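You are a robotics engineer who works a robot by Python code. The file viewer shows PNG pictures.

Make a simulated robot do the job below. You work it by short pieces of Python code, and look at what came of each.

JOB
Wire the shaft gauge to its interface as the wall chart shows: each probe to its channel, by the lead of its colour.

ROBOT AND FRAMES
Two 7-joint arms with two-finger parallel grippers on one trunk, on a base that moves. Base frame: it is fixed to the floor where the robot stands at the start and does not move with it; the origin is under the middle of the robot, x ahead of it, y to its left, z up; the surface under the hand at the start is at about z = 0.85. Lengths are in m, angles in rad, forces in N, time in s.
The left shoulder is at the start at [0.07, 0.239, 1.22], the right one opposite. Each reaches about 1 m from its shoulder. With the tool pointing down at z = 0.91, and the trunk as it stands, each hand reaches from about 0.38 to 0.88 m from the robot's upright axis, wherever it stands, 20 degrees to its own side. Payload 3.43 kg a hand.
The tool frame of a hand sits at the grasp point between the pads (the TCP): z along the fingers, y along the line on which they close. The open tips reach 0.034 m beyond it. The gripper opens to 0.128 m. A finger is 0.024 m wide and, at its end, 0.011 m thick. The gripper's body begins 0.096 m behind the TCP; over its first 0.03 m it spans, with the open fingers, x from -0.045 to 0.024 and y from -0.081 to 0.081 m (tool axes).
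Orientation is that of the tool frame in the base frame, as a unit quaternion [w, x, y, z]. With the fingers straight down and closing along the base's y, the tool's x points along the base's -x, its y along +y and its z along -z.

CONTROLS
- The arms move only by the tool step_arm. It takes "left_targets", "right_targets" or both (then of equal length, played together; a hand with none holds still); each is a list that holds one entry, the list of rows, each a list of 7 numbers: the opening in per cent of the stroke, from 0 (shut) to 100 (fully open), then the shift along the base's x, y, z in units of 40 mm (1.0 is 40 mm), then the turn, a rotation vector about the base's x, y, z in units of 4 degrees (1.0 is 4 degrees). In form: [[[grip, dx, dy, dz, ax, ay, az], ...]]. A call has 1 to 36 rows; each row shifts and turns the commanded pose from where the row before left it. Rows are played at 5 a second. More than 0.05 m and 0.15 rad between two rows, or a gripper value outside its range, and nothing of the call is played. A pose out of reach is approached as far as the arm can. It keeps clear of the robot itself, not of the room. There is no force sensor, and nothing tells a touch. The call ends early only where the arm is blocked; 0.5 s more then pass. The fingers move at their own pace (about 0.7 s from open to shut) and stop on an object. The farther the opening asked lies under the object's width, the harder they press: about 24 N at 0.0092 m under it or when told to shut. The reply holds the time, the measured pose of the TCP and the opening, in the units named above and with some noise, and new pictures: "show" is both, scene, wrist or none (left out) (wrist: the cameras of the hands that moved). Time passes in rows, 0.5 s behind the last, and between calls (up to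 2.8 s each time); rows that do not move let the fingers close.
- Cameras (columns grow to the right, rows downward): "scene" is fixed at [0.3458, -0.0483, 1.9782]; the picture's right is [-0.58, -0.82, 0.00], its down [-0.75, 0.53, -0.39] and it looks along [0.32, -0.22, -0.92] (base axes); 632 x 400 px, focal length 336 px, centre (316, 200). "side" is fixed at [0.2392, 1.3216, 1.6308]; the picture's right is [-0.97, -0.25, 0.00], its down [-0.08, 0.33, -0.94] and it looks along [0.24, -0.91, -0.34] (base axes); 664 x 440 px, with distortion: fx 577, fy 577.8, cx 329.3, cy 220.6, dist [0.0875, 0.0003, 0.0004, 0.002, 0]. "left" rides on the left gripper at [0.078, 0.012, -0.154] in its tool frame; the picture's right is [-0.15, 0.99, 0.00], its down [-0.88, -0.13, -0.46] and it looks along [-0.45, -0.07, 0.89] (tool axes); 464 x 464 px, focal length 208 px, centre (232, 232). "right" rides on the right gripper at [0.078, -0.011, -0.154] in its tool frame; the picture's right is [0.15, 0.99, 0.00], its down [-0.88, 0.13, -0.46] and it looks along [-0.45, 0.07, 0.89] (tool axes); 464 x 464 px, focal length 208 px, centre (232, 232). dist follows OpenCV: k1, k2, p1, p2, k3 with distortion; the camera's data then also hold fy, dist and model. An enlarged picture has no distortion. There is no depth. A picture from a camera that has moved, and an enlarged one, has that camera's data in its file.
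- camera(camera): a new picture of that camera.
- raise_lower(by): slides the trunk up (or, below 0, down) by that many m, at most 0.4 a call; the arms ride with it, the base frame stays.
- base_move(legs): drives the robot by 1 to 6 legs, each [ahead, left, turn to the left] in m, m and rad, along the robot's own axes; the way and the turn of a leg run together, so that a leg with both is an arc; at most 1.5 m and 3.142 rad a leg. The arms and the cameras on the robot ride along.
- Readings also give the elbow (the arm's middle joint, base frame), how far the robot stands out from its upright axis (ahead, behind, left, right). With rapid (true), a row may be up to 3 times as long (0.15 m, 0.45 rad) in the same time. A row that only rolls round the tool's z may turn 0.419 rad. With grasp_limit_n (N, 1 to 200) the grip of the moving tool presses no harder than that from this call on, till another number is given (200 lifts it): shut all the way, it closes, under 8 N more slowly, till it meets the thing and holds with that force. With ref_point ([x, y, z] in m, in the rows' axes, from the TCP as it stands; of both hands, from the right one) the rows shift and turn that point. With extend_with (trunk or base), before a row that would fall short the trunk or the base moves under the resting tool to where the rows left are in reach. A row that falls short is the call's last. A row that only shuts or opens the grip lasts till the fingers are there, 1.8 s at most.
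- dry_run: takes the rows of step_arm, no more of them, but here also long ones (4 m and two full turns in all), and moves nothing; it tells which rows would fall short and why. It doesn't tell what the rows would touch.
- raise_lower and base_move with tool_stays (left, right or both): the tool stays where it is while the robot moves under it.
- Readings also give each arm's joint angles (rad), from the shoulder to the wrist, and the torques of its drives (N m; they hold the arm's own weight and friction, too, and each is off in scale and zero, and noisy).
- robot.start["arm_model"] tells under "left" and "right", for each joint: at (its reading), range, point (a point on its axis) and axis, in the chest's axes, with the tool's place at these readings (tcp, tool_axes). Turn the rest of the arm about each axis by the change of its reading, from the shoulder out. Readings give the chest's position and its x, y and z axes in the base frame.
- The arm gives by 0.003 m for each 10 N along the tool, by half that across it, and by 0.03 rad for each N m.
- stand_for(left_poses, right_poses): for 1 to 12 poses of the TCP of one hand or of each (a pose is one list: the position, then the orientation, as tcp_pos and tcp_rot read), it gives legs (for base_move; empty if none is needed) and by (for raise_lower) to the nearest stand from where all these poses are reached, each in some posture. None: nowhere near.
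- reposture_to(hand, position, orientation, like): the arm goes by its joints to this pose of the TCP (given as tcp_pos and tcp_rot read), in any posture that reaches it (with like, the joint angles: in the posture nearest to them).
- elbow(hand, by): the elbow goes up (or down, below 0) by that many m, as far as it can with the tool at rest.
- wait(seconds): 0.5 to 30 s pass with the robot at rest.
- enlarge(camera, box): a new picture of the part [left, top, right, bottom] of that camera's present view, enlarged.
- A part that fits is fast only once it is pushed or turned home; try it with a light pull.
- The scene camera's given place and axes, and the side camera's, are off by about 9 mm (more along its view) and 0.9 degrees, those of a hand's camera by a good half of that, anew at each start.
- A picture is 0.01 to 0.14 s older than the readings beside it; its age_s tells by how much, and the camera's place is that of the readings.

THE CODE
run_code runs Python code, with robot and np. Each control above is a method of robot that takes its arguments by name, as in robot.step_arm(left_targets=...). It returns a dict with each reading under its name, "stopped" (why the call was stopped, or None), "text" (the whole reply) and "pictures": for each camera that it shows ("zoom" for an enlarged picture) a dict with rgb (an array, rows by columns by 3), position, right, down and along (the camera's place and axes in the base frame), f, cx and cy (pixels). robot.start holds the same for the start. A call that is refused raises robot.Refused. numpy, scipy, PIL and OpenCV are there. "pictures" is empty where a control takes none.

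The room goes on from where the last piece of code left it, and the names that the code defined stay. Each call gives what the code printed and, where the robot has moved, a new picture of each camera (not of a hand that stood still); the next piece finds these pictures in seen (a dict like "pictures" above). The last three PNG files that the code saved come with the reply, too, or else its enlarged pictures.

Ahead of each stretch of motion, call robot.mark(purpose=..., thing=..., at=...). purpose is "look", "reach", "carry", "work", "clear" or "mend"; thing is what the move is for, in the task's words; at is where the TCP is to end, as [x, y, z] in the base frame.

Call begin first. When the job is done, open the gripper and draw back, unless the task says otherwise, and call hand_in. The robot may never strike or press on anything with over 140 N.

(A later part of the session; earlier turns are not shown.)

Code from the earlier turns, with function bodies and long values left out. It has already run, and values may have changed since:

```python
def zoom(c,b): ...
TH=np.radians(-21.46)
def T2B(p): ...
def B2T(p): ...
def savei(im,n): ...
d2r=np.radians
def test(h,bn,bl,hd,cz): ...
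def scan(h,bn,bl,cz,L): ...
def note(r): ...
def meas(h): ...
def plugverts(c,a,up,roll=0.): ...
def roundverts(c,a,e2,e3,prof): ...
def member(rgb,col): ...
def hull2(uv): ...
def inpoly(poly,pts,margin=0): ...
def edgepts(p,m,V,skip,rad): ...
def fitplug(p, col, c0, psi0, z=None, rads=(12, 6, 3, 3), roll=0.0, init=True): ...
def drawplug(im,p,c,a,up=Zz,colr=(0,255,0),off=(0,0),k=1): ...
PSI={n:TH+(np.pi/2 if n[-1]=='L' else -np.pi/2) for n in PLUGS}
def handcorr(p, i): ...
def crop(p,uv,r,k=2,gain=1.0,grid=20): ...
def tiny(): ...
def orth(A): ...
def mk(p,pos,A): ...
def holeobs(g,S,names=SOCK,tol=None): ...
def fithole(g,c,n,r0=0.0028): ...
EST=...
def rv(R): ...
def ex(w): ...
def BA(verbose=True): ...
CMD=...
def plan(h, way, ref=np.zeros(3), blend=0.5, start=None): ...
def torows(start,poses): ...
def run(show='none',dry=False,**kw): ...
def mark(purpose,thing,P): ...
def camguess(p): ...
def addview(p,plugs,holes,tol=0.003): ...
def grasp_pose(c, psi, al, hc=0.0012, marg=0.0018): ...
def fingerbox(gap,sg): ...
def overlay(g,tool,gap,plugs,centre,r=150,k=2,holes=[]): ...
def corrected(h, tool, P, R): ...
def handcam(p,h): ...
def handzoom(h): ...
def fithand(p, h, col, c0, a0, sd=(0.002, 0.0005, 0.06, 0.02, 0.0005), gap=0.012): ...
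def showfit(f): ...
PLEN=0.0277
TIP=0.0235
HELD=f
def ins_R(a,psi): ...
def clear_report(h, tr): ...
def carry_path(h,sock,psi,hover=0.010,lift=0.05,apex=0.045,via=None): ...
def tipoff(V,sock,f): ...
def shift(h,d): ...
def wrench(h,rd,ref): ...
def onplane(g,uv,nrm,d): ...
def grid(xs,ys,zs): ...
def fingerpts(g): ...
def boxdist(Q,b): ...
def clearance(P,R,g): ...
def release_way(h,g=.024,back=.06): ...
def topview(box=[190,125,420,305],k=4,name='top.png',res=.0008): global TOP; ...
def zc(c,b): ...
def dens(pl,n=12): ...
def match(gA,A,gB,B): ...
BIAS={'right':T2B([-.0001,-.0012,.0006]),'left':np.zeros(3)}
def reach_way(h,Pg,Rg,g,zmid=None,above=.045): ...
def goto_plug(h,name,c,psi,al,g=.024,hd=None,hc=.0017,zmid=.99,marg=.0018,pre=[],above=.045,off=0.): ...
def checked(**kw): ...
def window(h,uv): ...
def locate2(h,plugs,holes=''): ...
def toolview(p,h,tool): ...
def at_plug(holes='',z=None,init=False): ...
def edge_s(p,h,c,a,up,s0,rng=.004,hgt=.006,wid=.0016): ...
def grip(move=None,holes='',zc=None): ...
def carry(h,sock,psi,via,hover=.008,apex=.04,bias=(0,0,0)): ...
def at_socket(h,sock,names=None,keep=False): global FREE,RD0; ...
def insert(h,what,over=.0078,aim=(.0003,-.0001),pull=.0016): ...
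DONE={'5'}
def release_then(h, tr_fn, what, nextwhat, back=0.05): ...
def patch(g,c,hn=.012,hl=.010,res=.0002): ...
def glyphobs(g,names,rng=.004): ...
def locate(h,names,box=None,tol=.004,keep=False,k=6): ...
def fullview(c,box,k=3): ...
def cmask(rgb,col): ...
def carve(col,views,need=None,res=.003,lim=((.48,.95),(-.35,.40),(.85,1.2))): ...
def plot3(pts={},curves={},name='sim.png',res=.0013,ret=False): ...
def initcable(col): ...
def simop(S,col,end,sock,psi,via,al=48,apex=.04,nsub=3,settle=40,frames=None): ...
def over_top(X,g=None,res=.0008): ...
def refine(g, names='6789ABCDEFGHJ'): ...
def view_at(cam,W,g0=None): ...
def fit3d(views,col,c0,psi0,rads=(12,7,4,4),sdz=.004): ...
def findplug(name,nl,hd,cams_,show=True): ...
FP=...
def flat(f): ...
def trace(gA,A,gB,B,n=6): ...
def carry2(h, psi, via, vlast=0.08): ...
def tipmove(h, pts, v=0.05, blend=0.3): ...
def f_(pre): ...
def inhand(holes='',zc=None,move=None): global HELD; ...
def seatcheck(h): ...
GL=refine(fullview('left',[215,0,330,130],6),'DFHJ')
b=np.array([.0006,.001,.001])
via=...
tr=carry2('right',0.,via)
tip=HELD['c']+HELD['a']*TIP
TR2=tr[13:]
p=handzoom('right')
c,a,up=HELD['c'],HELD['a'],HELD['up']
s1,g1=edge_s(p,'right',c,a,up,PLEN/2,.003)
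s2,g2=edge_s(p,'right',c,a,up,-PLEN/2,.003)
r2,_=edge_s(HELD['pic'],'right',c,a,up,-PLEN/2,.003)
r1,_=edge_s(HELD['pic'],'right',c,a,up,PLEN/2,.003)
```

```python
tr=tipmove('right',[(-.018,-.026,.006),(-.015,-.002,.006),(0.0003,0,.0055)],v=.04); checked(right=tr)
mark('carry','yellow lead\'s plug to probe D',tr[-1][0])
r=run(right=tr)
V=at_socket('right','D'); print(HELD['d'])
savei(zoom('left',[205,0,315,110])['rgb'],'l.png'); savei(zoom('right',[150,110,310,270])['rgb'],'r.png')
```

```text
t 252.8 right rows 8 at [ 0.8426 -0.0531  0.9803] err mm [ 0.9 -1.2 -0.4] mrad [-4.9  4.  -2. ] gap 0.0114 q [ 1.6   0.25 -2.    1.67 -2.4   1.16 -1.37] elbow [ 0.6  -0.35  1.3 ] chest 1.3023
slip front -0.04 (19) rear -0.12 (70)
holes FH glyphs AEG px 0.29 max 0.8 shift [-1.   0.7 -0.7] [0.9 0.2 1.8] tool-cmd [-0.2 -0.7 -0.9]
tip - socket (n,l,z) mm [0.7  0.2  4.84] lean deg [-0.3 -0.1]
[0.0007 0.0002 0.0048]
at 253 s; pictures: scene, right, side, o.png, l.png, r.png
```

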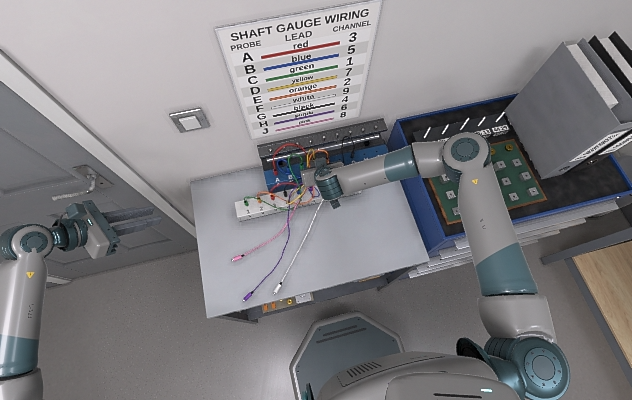

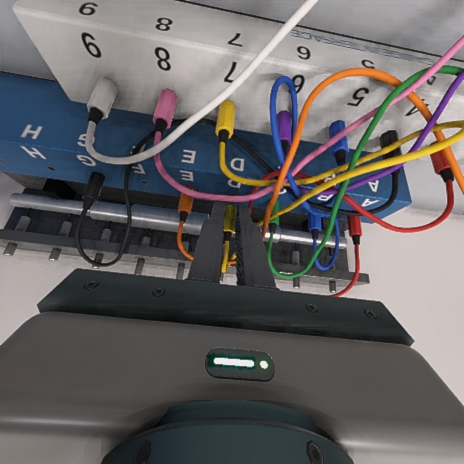

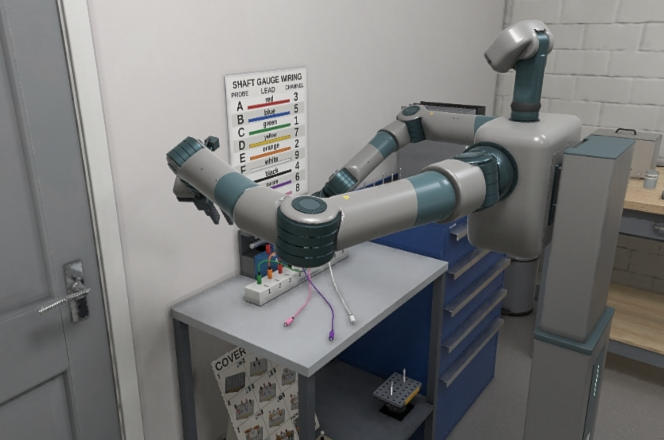

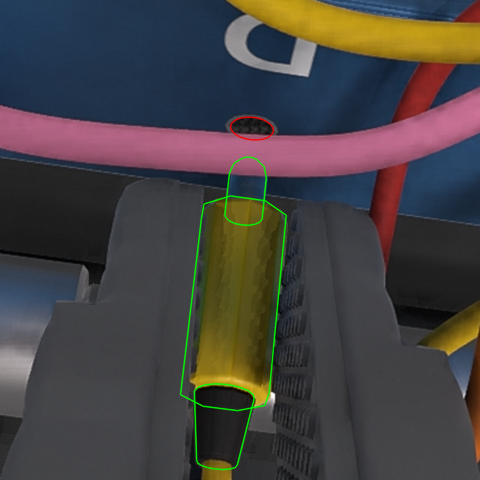

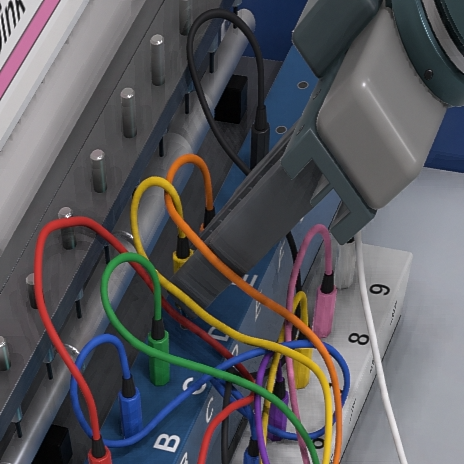

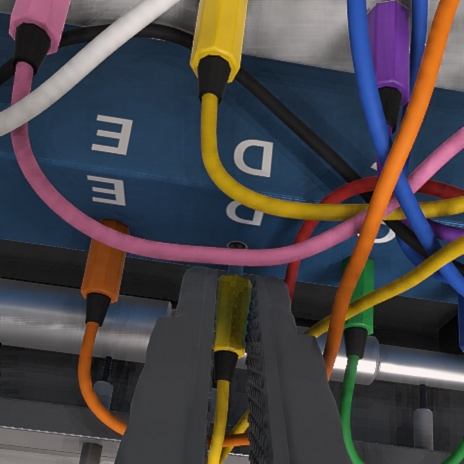

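```python
insert('right','yellow lead\'s plug into probe D',aim=(.0004,-.0001))
savei(zoom('left',[205,0,315,110])['rgb'],'l.png')
```

```text
t 255.1 right rows 10 at [ 0.8426 -0.0535  0.9657] err mm [ 1.1 -1.3 -1.6] mrad [-2.7  2.5 -1.1] gap 0.0114 q [ 1.57  0.24 -2.01  1.66 -2.42  1.16 -1.36] elbow [ 0.6  -0.35  1.29] chest 1.302
slip front -0.48 (9) rear -0.12 (62) force [-0.8  1.3  0.3]
holes FH glyphs AE px 0.16 max 0.3 shift [-1.2  0.2 -1. ] [0.5 0.  1.4] tool-cmd [-0.4 -0.7 -2.3]
tip - socket (n,l,z) mm [ 0.28 -0.12 -9.96] lean deg [-0.2 -0.1]
lag vs free mm [-0.1 -0.  -1.5]
at 255 s; pictures: scene, right, side, o.png, l.png
```

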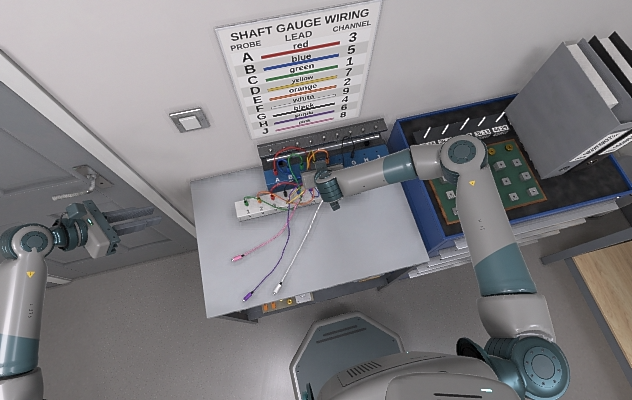

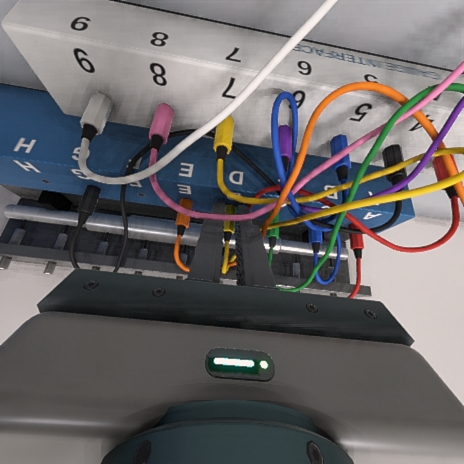

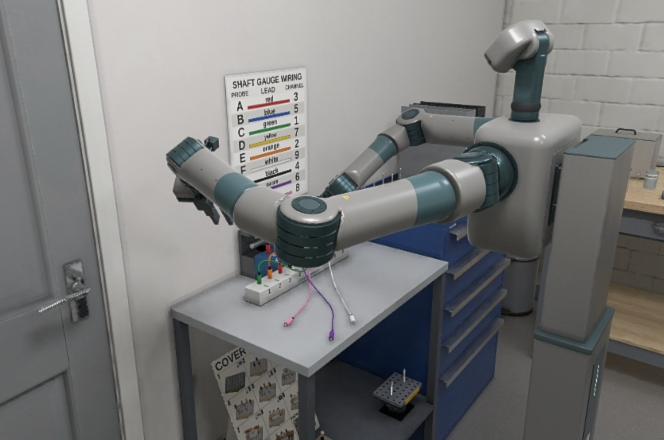

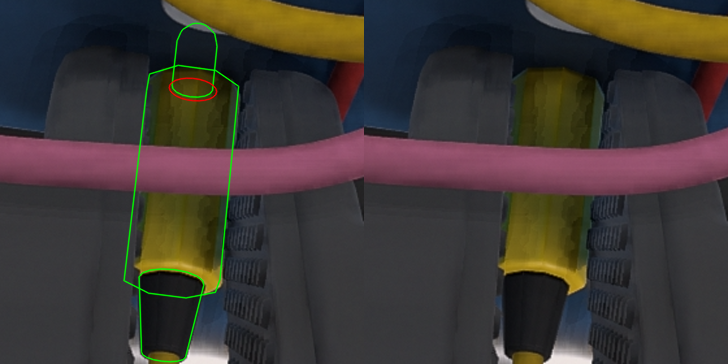

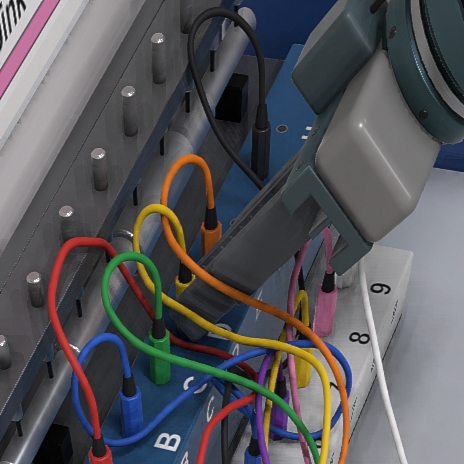

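```python
DONE.add('D')
ims=[]
for name,nl,hd in [('whiteL',(.497,.166),133),('purpleL',(.495,.264),121),('pinkL',(.632,.272),99)]:
    f=findplug(name,nl,hd,[('scene',None),('left',GL),('side',None)]); FP[name]=f; ims.append(f['im'])
    print('  before',np.round(B2T(EST['P'][name]),4), np.degrees(PSI[name]-TH))
savei(np.vstack(ims),'o.png'); topview()
```

```text
whiteL [0.4968 0.1661 0.8565] heading 133.0 pitch 1.3 rms 0.81
  before [0.497  0.1659 0.8556] 133.12571323066442
purpleL [0.495  0.2646 0.856 ] heading 120.1 pitch 0.8 rms 0.85
  before [0.495  0.2641 0.8556] 120.67572630814493
pinkL [0.6284 0.2762 0.8558] heading 100.1 pitch 0.2 rms 0.49
  before [0.6315 0.2717 0.8556] 99.43922371092896
at 255 s; pictures: o.png, top.png
```

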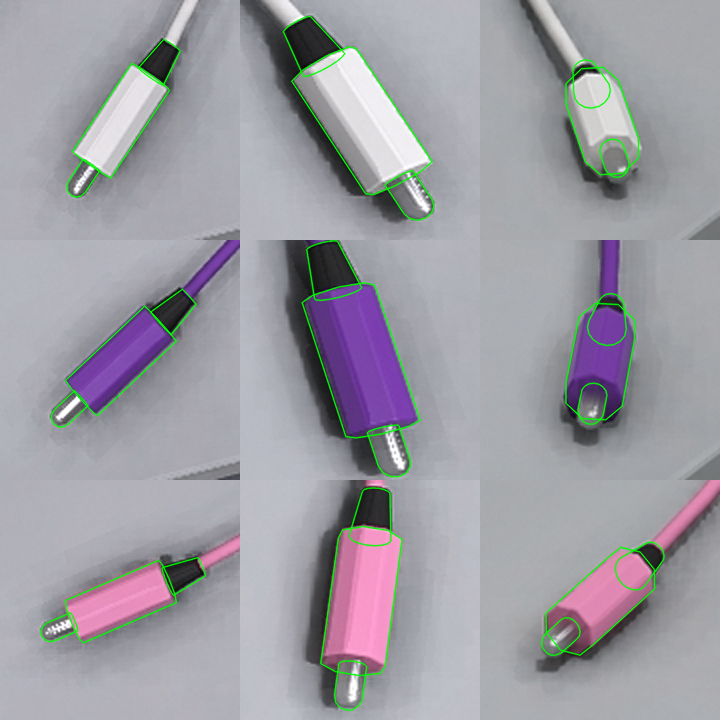

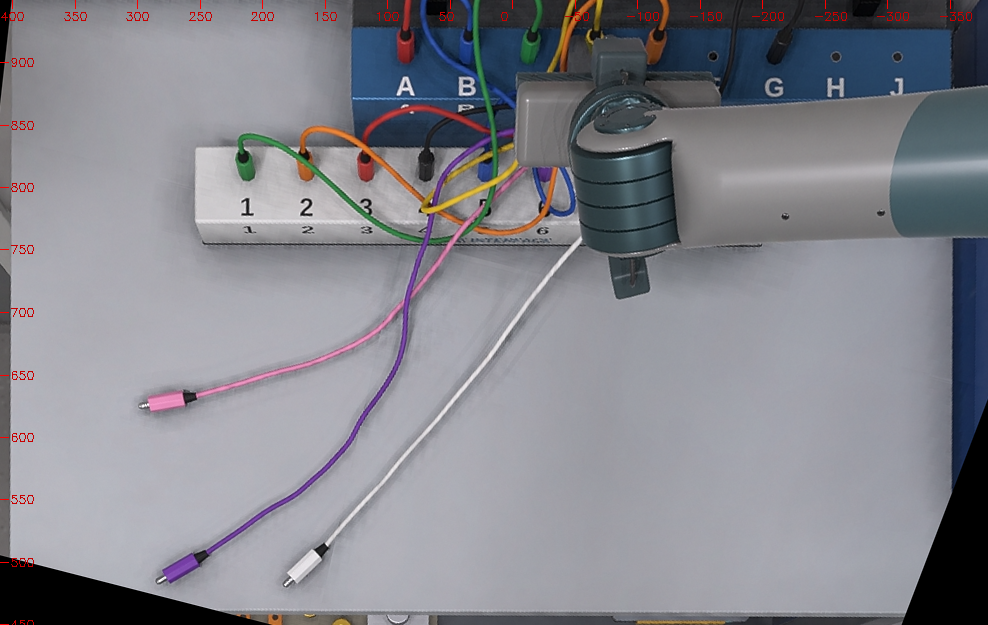

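```python
for name in ['pinkL']:
    c=FP[name]['c'].copy(); c[2]=EST['zp']; EST['P'][name]=c; PSI[name]=FP[name]['psi']
name='whiteL'
sv=list(CMD['right']); CMD['right'][2]=.012; pre=release_way('right',back=.08)
tr,Pg=goto_plug('right',name,EST['P'][name],PSI[name],d2r(48),hc=.0011,marg=.0018,zmid=1.04,pre=pre); CMD['right']=sv
for i,(p,R,g) in enumerate(tr): print(i,np.round(B2T(p),3),np.round(B2T(p+R[:,2]*.034),3),round(g,3))
run(right=tr,dry=True);
```

```text
clearance {}
0 [ 0.841 -0.052  0.967] [ 0.864 -0.052  0.942] 0.014
1 [ 0.841 -0.052  0.967] [ 0.864 -0.052  0.942] 0.018
2 [ 0.834 -0.052  0.975] [ 0.857 -0.052  0.949] 0.022
3 [ 0.819 -0.052  0.992] [ 0.842 -0.052  0.966] 0.024
4 [ 0.799 -0.051  1.012] [ 0.822 -0.051  0.987] 0.024
5 [ 0.779 -0.044  1.025] [ 0.801 -0.044  0.999] 0.024
6 [ 0.76  -0.031  1.029] [ 0.778 -0.031  1.001] 0.024
7 [ 0.74  -0.017  1.031] [ 0.755 -0.016  1.001] 0.024
8 [ 0.72  -0.002  1.033] [ 0.732 -0.     1.001] 0.024
9 [0.7   0.013 1.035] [0.708 0.016 1.002] 0.024
10 [0.681 0.027 1.037] [0.685 0.032 1.004] 0.024
11 [0.661 0.042 1.037] [0.661 0.048 1.004] 0.024
12 [0.639 0.058 1.029] [0.636 0.066 0.996] 0.024
13 [0.615 0.076 1.012] [0.609 0.085 0.98 ] 0.024
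14 [0.591 0.094 0.992] [0.582 0.105 0.962] 0.024
15 [0.567 0.111 0.973] [0.555 0.125 0.944] 0.024
16 [0.543 0.129 0.953] [0.528 0.145 0.927] 0.024
17 [0.523 0.144 0.933] [0.506 0.162 0.909] 0.024
18 [0.513 0.152 0.911] [0.496 0.17  0.888] 0.024
19 [0.512 0.152 0.894] [0.494 0.171 0.871] 0.024
20 [0.512 0.152 0.885] [0.494 0.171 0.862] 0.024
21 [0.512 0.152 0.883] [0.494 0.171 0.86 ] 0.024
22 rows: every row is in reach
at 255 s; pictures: scene, side
```

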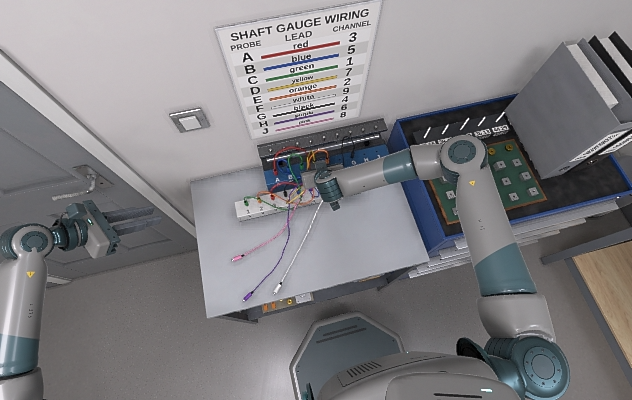

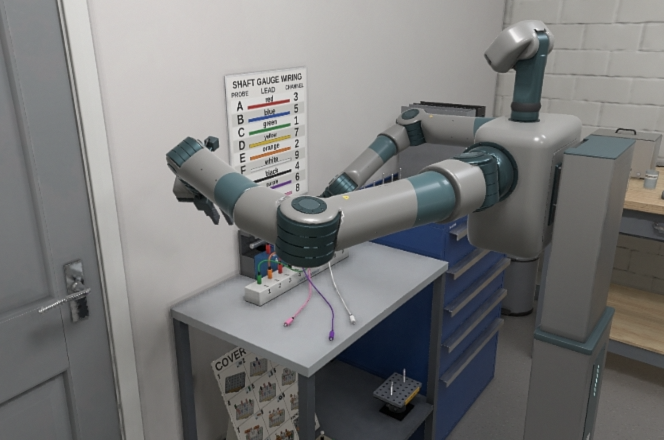

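```python
mark('clear','yellow lead\'s plug in probe D',CMD['right'][0]-CMD['right'][1][:,2]*.095)
r=release_then('right',lambda pre:goto_plug('right',name,EST['P'][name],PSI[name],d2r(48),hc=.0011,marg=.0018,zmid=1.05,pre=pre),'yellow','white lead\'s free plug',back=.095)
at_plug(); topview()
savei(zoom('left',[205,0,315,110])['rgb'],'l.png')
```

```text
clearance {}
t 260.6 right rows 23 at [0.5111 0.1501 0.8816] err mm [-0.4 -2.3 -1. ] mrad [-2.7 -3.   9.2] gap 0.0244 q [ 1.06  0.14 -1.59  1.54 -1.33  1.01 -1.15] elbow [ 0.55 -0.3   1.09] chest 1.3011
marks ['purpleL', 'pinkL'] res 0.3 shift [ 1.3 -1.1  0.2] [ 0.  -0.2 -0.3] tool-cmd [ 0.2 -3.2 -0.4]
plug vs plan [-0.8 -0.7  0. ] 0.8 deg rms 0.59 121
to go [-1.   0.5  0.1]
at 261 s; pictures: scene, right, side, o.png, top.png, l.png
```

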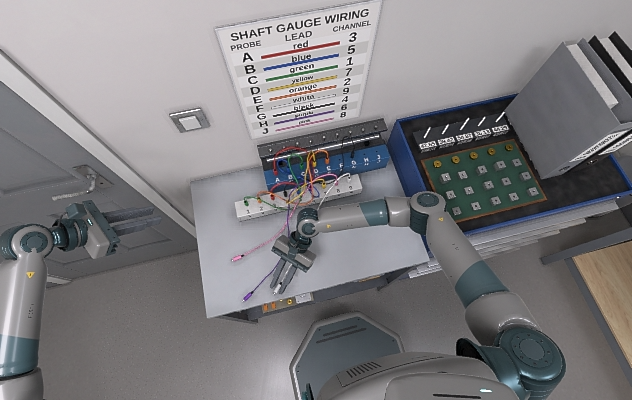

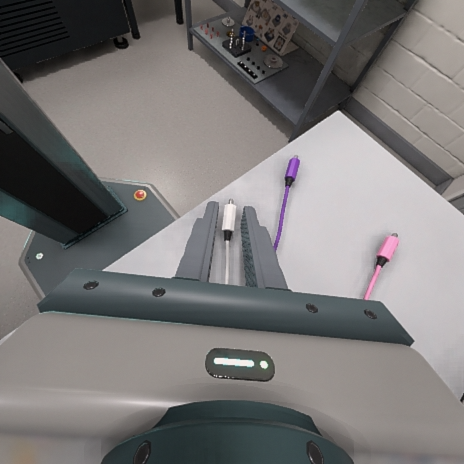

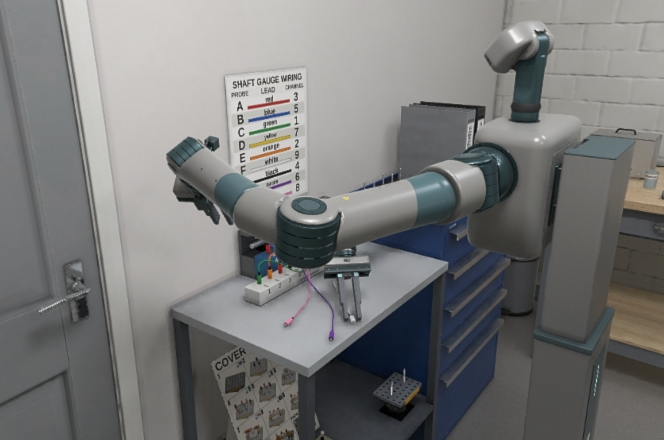

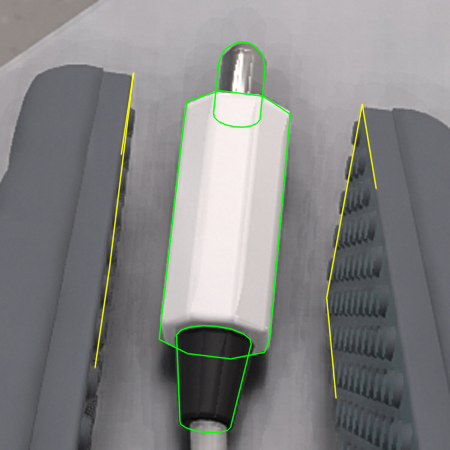

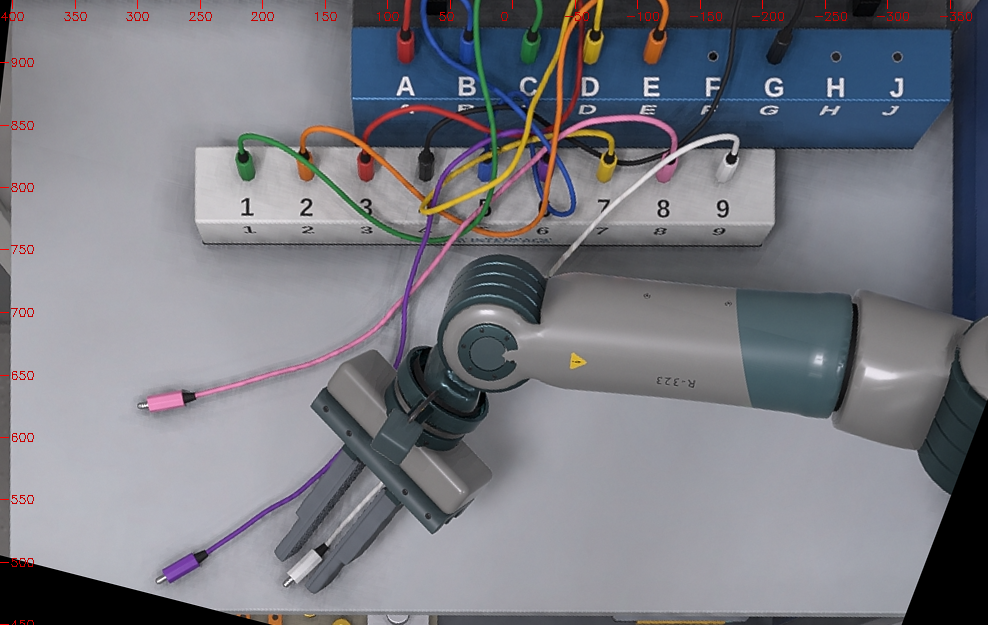

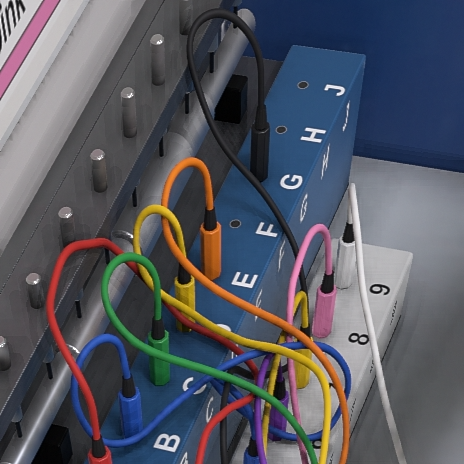

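```python
mark('reach','white lead\'s free plug',CMD['right'][0])
grip(move=T2B([-.0009,.0005,-.0003]))
b=np.array([.0004,.001,.001])
via=[(.50,.16,.925,.12,.15),(.60,.03,1.0,.45,.18),(.70,-.085,1.03,.75,.18),(.81,-.127,1.03,.95,.16),tuple(b+[.879,-.128,1.005])+(1.,.12),tuple(b+[.879,-.128,.940])+(1.,.07)]
tr=carry2('right',0.,via); checked(right=tr); print(len(tr))
tip=HELD['c']+HELD['a']*TIP
for i,(p,R,g) in enumerate(tr): print(i,np.round(B2T(p+R@tip),3),g)
```

```text
t 261.3 right rows 2 at [0.5097 0.1513 0.8825] err mm [-0.9 -1.6  0.2] mrad [-4.5 -2.6  9.9] gap 0.0118 q [ 1.06  0.14 -1.6   1.55 -1.33  1.01 -1.15] elbow [ 0.55 -0.3   1.09] chest 1.3011
marks ['purpleL', 'pinkL'] res 0.2 shift [ 0.9 -1.8 -0.3] [-0.1 -0.  -0.2] tool-cmd [ 0.1 -3.2  0.1]
front 0.72 (37) rear -0.28 (42) len 28.70
in hand [-5.   0.  34.1] pitch 47.9 C2 margin 2.7 axis over C1 5.0
min clearance {'rail': array([ 19.5, 110. ]), 'blue': array([ 23.7, 129. ])}
27
0 [0.48  0.186 0.86 ] 0.0
1 [0.482 0.182 0.873] 0.0
2 [0.489 0.175 0.894] 0.0
3 [0.5   0.16  0.916] 0.0
4 [0.515 0.141 0.935] 0.0
5 [0.533 0.116 0.95 ] 0.0
6 [0.553 0.091 0.965] 0.0
7 [0.572 0.066 0.979] 0.0
8 [0.592 0.041 0.992] 0.0
9 [0.613 0.016 1.003] 0.0
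10 [ 0.635 -0.01   1.01 ] 0.0
11 [ 0.657 -0.036  1.017] 0.0
12 [ 0.68  -0.061  1.024] 0.0
13 [ 0.704 -0.081  1.028] 0.0
14 [ 0.731 -0.097  1.03 ] 0.0
15 [ 0.76  -0.108  1.03 ] 0.0
16 [ 0.788 -0.118  1.029] 0.0
17 [ 0.814 -0.125  1.026] 0.0
18 [ 0.838 -0.127  1.02 ] 0.0
19 [ 0.859 -0.127  1.013] 0.0
20 [ 0.873 -0.127  1.003] 0.0
21 [ 0.879 -0.127  0.991] 0.0
22 [ 0.879 -0.127  0.978] 0.0
23 [ 0.879 -0.127  0.964] 0.0
24 [ 0.879 -0.127  0.952] 0.0
25 [ 0.879 -0.127  0.944] 0.0
26 [ 0.879 -0.127  0.941] 0.0
at 261 s; pictures: scene, right, side, o.png
```

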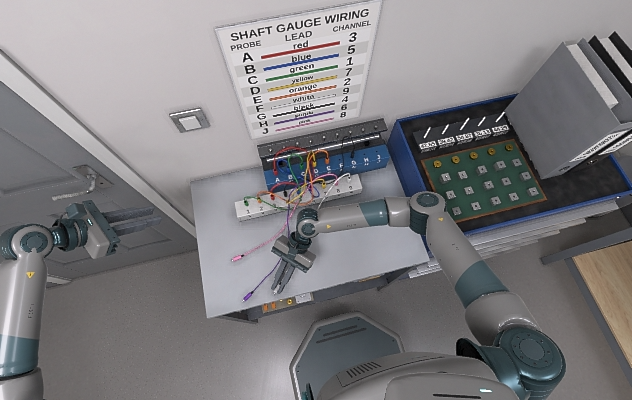

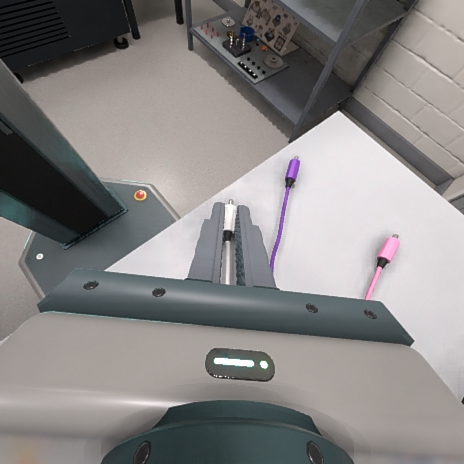

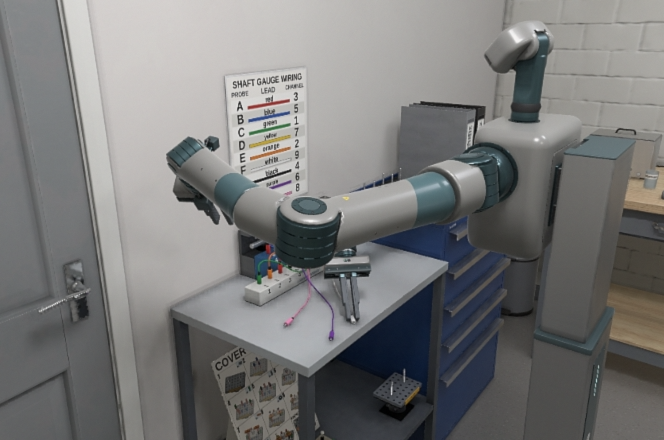

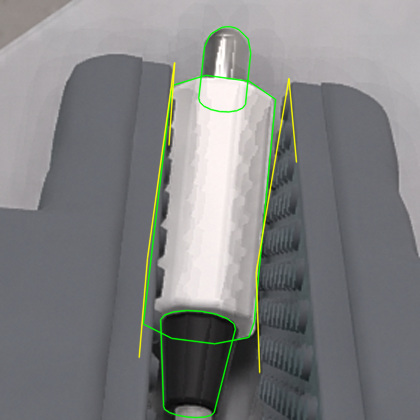

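```python
mark('carry','white lead\'s plug to probe F',tr[-1][0])
r=run(right=tr)
V=at_socket('right','F'); print(HELD['d'])
savei(zoom('left',[205,0,315,110])['rgb'],'l.png'); savei(zoom('right',[150,110,310,270])['rgb'],'r.png')
```

```text
t 267.2 right rows 27 at [ 0.8525 -0.1279  0.985 ] err mm [-0.3 -0.9 -1.5] mrad [-4.8  0.5  6.5] gap 0.0118 q [ 1.56  0.43 -1.95  1.74 -2.45  1.14 -1.48] elbow [ 0.58 -0.42  1.29] chest 1.3022
slip front -0.04 (20) rear -0.28 (97)
holes FHJ glyphs CDGH px 0.20 max 0.6 shift [-1.3  0.3  0.4] [ 0.6  0.4 -0.2] tool-cmd [-1.8 -1.  -0.8]
tip - socket (n,l,z) mm [10.38 16.79 10.72] lean deg [-0.1 -0.2]
[0.0104 0.0168 0.0107]
at 267 s; pictures: scene, right, side, o.png, l.png, r.png
```

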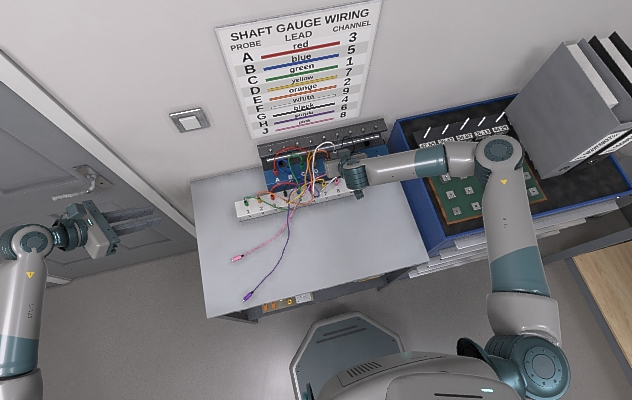

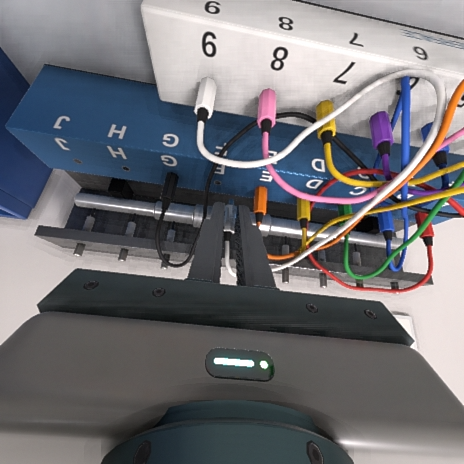

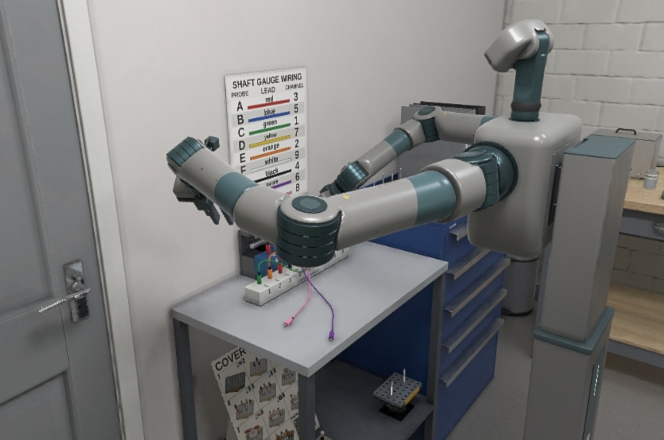

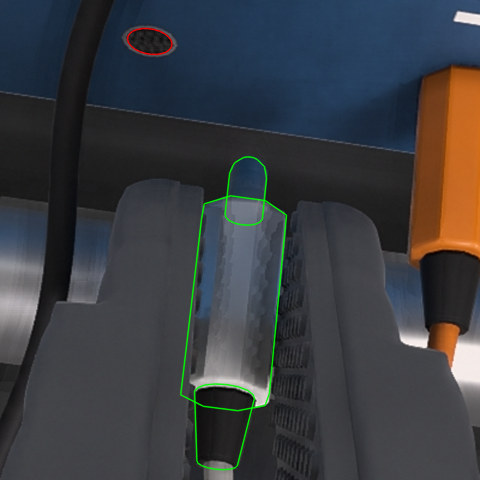

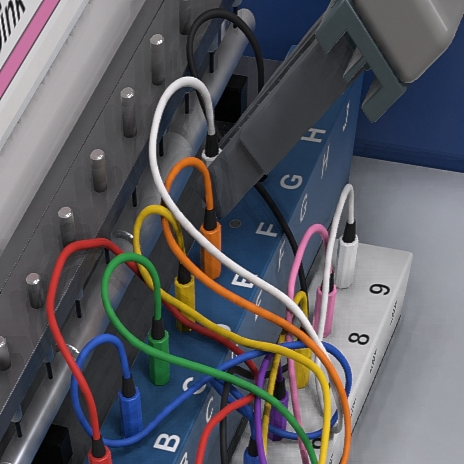

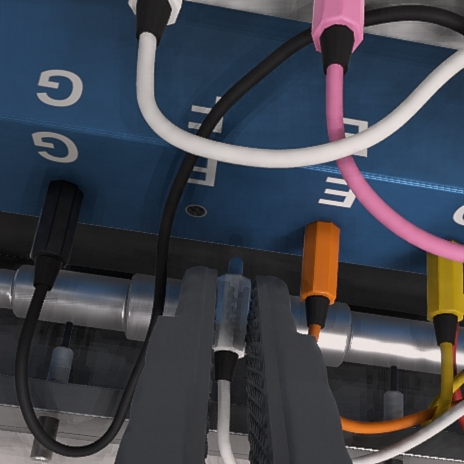

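```python
tr=tipmove('right',[(.0105,.014,.003),(.008,-.013,.003),(-.008,-.013,.003),(0.0002,0,.005)],v=.04); checked(right=tr)
mark('carry','white lead\'s plug to probe F',tr[-1][0])
r=run(right=tr)
V=at_socket('right','F'); print(HELD['d'])
savei(zoom('left',[205,0,315,110])['rgb'],'l.png'); savei(zoom('right',[150,110,310,270])['rgb'],'r.png')
```

```text
t 269.6 right rows 10 at [ 0.8409 -0.1459  0.9795] err mm [-1.8 -2.1 -1.2] mrad [-4.8  0.5  6.5] gap 0.0118 q [ 1.56  0.47 -1.96  1.79 -2.48  1.14 -1.47] elbow [ 0.57 -0.44  1.29] chest 1.3022
slip front -0.04 (22) rear -0.28 (102)
holes FHJ glyphs DGHJ px 0.21 max 0.5 shift [-0.8  0.7 -0.1] [1.1 0.5 0.4] tool-cmd [-2.1 -1.3 -1. ]
tip - socket (n,l,z) mm [-0.06 -0.32  4.79] lean deg [-0.2 -0.2]
[-0.0001 -0.0003  0.0048]
at 270 s; pictures: scene, right, side, o.png, l.png, r.png
```

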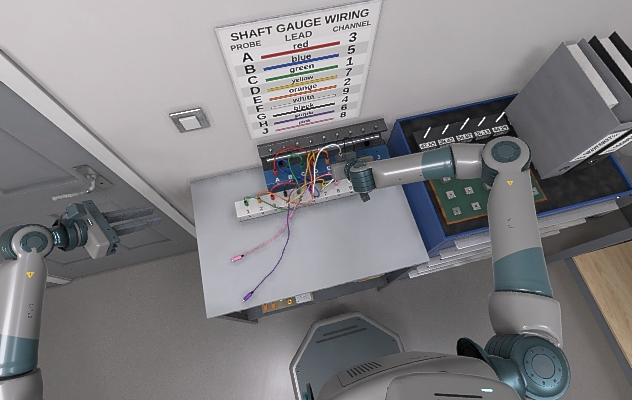

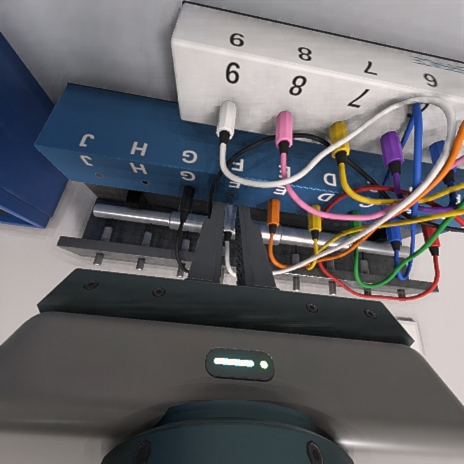

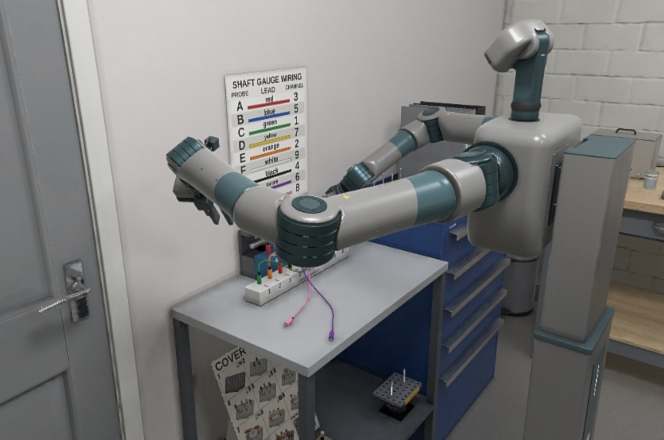

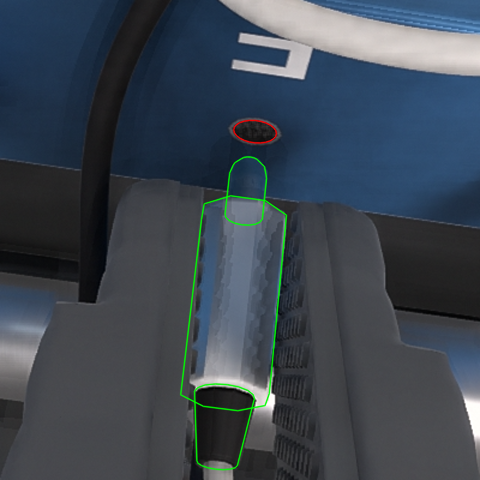

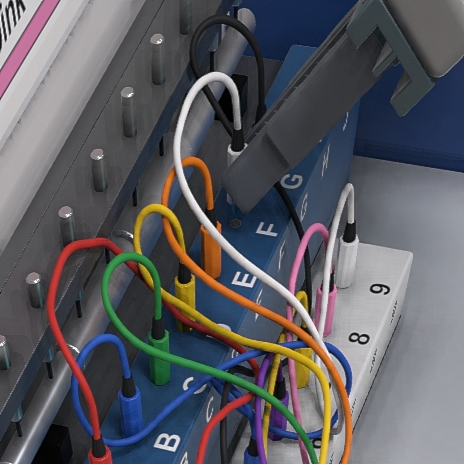

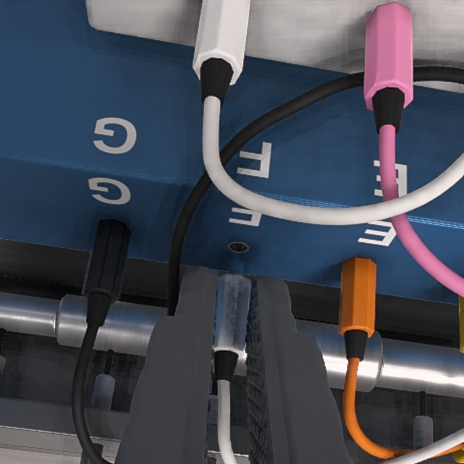

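```python
insert('right','white lead\'s plug into probe F',aim=(.0004,-.0001))
savei(zoom('left',[205,0,315,110])['rgb'],'l.png')
```

```text
t 271.9 right rows 10 at [ 0.8427 -0.1451  0.9664] err mm [-0.4 -1.5 -1.1] mrad [-4.8  0.5  6.5] gap 0.0118 q [ 1.53  0.46 -1.96  1.77 -2.5   1.13 -1.47] elbow [ 0.58 -0.44  1.27] chest 1.3017
slip front -0.48 (15) rear -0.40 (102) force [ 0.7  1.  -0.5]
holes HJ glyphs DGHJ px 0.22 max 0.4 shift [-1.9  0.3 -0.9] [0.9 0.4 0.5] tool-cmd [-1.8 -1.2 -2.5]
tip - socket (n,l,z) mm [  0.64   0.01 -10.05] lean deg [-0.2 -0.3]
lag vs free mm [ 0.3  0.1 -1.5]
at 272 s; pictures: scene, right, side, o.png, l.png
```

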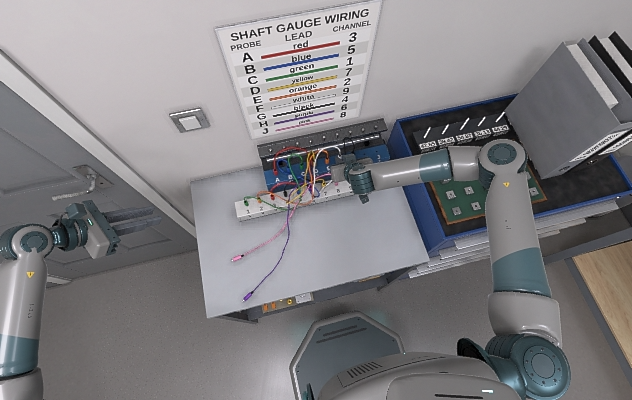

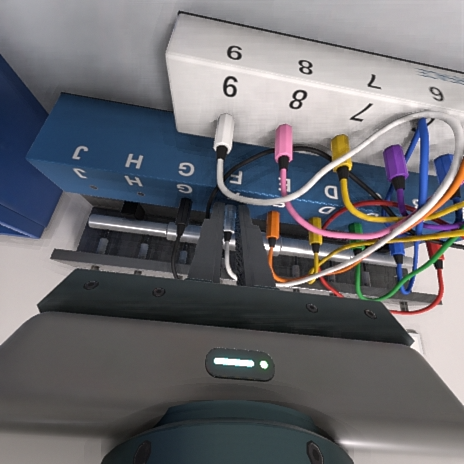

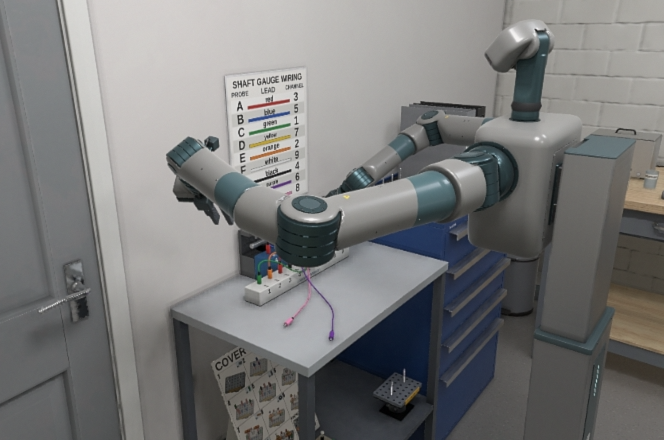

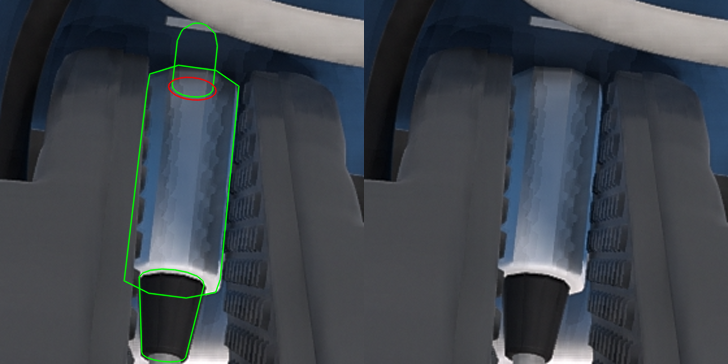

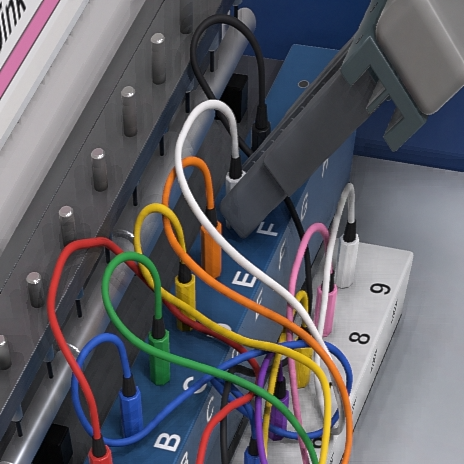

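```python
DONE.add('F')
for name,nl,hd in [('purpleL',(.495,.264),121),('pinkL',(.6284,.276),100)]:
    f=findplug(name,nl,hd,[('scene',None),('left',GL),('side',None)]); FP[name]=f
    print('  before',np.round(B2T(EST['P'][name]),4), np.degrees(PSI[name]-TH))
name='purpleL'
sv=list(CMD['right']); CMD['right'][2]=.012; pre=release_way('right',back=.095)
tr,Pg=goto_plug('right',name,EST['P'][name],PSI[name],d2r(48),hc=.0011,marg=.0014,zmid=1.05,pre=pre); CMD['right']=sv
for i,(p,R,g) in enumerate(tr): print(i,np.round(B2T(p),3),np.round(B2T(p+R[:,2]*.034),3),round(g,3))
run(right=tr,dry=True);
```

```text
purpleL [0.4952 0.2647 0.8557] heading 120.0 pitch 0.9 rms 0.85
  before [0.495  0.2641 0.8556] 120.67572630814493
pinkL [0.6287 0.2767 0.8555] heading 100.2 pitch 0.3 rms 0.42
  before [0.6284 0.2762 0.8556] 100.07678254094806
clearance {}
0 [ 0.843 -0.144  0.967] [ 0.866 -0.144  0.942] 0.014
1 [ 0.843 -0.144  0.967] [ 0.866 -0.144  0.942] 0.018
2 [ 0.837 -0.144  0.974] [ 0.86  -0.144  0.948] 0.022
3 [ 0.823 -0.144  0.989] [ 0.846 -0.144  0.964] 0.024
4 [ 0.804 -0.144  1.011] [ 0.827 -0.144  0.985] 0.024
5 [ 0.785 -0.139  1.028] [ 0.807 -0.139  1.003] 0.024
6 [ 0.766 -0.123  1.038] [ 0.787 -0.123  1.011] 0.024
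7 [ 0.748 -0.099  1.041] [ 0.766 -0.098  1.012] 0.024
8 [ 0.73  -0.073  1.042] [ 0.745 -0.072  1.012] 0.024
9 [ 0.712 -0.047  1.044] [ 0.724 -0.045  1.012] 0.024
10 [ 0.694 -0.022  1.045] [ 0.703 -0.018  1.013] 0.024
11 [0.676 0.004 1.047] [0.682 0.009 1.014] 0.024
12 [0.658 0.03  1.048] [0.661 0.037 1.015] 0.024
13 [0.639 0.058 1.042] [0.639 0.066 1.01 ] 0.024
14 [0.618 0.087 1.028] [0.615 0.098 0.996] 0.024
15 [0.596 0.118 1.009] [0.591 0.131 0.978] 0.024
16 [0.575 0.149 0.989] [0.567 0.164 0.96 ] 0.024
17 [0.553 0.181 0.97 ] [0.543 0.198 0.942] 0.024
18 [0.531 0.212 0.95 ] [0.52  0.231 0.925] 0.024
19 [0.514 0.236 0.93 ] [0.502 0.257 0.906] 0.024
20 [0.506 0.247 0.909] [0.493 0.269 0.887] 0.024
21 [0.506 0.248 0.893] [0.493 0.27  0.87 ] 0.024
22 [0.506 0.248 0.885] [0.493 0.27  0.862] 0.024
23 [0.506 0.248 0.883] [0.493 0.27  0.86 ] 0.024
24 rows: every row is in reach
at 272 s; pictures: scene, side, 1157_zoom.png, 1158_zoom.png, 1160_zoom.png
```

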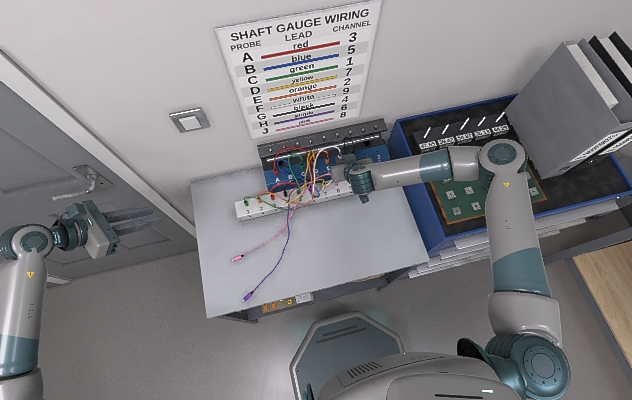

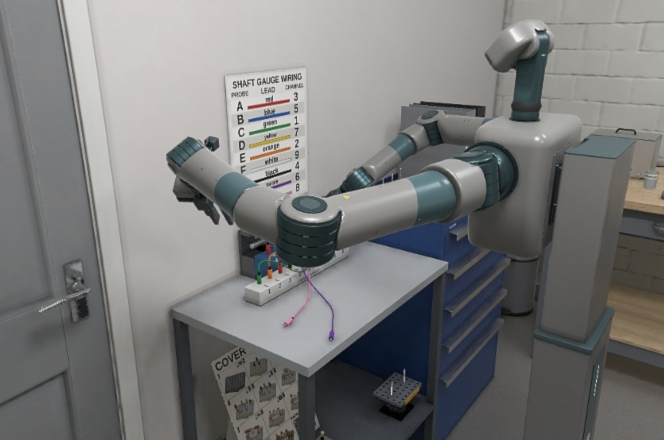

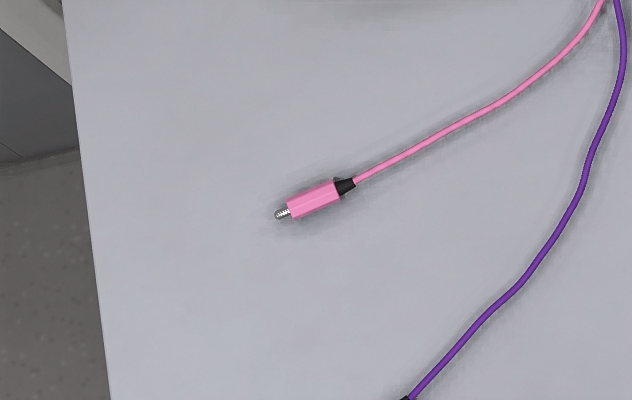

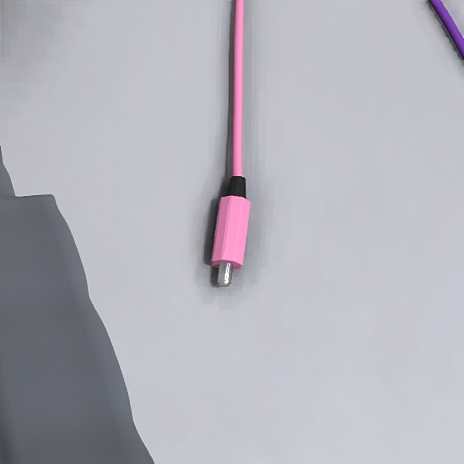

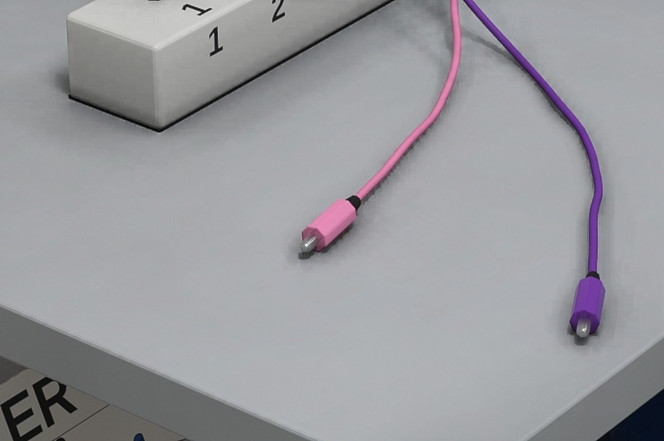

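```python
BIAS['right']=T2B([.0008,-.0023,-.0001])
mark('clear','white lead\'s plug in probe F',CMD['right'][0]-CMD['right'][1][:,2]*.095)
r=release_then('right',lambda pre:goto_plug('right',name,EST['P'][name],PSI[name],d2r(48),hc=.0011,marg=.0014,zmid=1.05,pre=pre),'white','purple lead\'s free plug',back=.095)
at_plug(); topview()
savei(zoom('left',[205,0,335,130])['rgb'],'l.png')
```

```text
clearance {}
t 277.3 right rows 24 at [0.5047 0.2468 0.8824] err mm [-0.1 -1.7  0.1] mrad [-0.1 -7.  10. ] gap 0.024 q [ 1.   -0.01 -1.55  1.49 -1.58  0.89 -0.82] elbow [ 0.54 -0.24  1.07] chest 1.2974
marks ['pinkL'] res 0.3 shift [ 0.6 -2.4 -0.4] [-0.1  0.1 -0.3] tool-cmd [-0.4 -4.   0.1]
plug vs plan [-0.1 -0.   0. ] -0.5 deg rms 0.87 120
to go [ 1.1  1.7 -0.1]
at 277 s; pictures: scene, right, side, o.png, top.png, l.png
```

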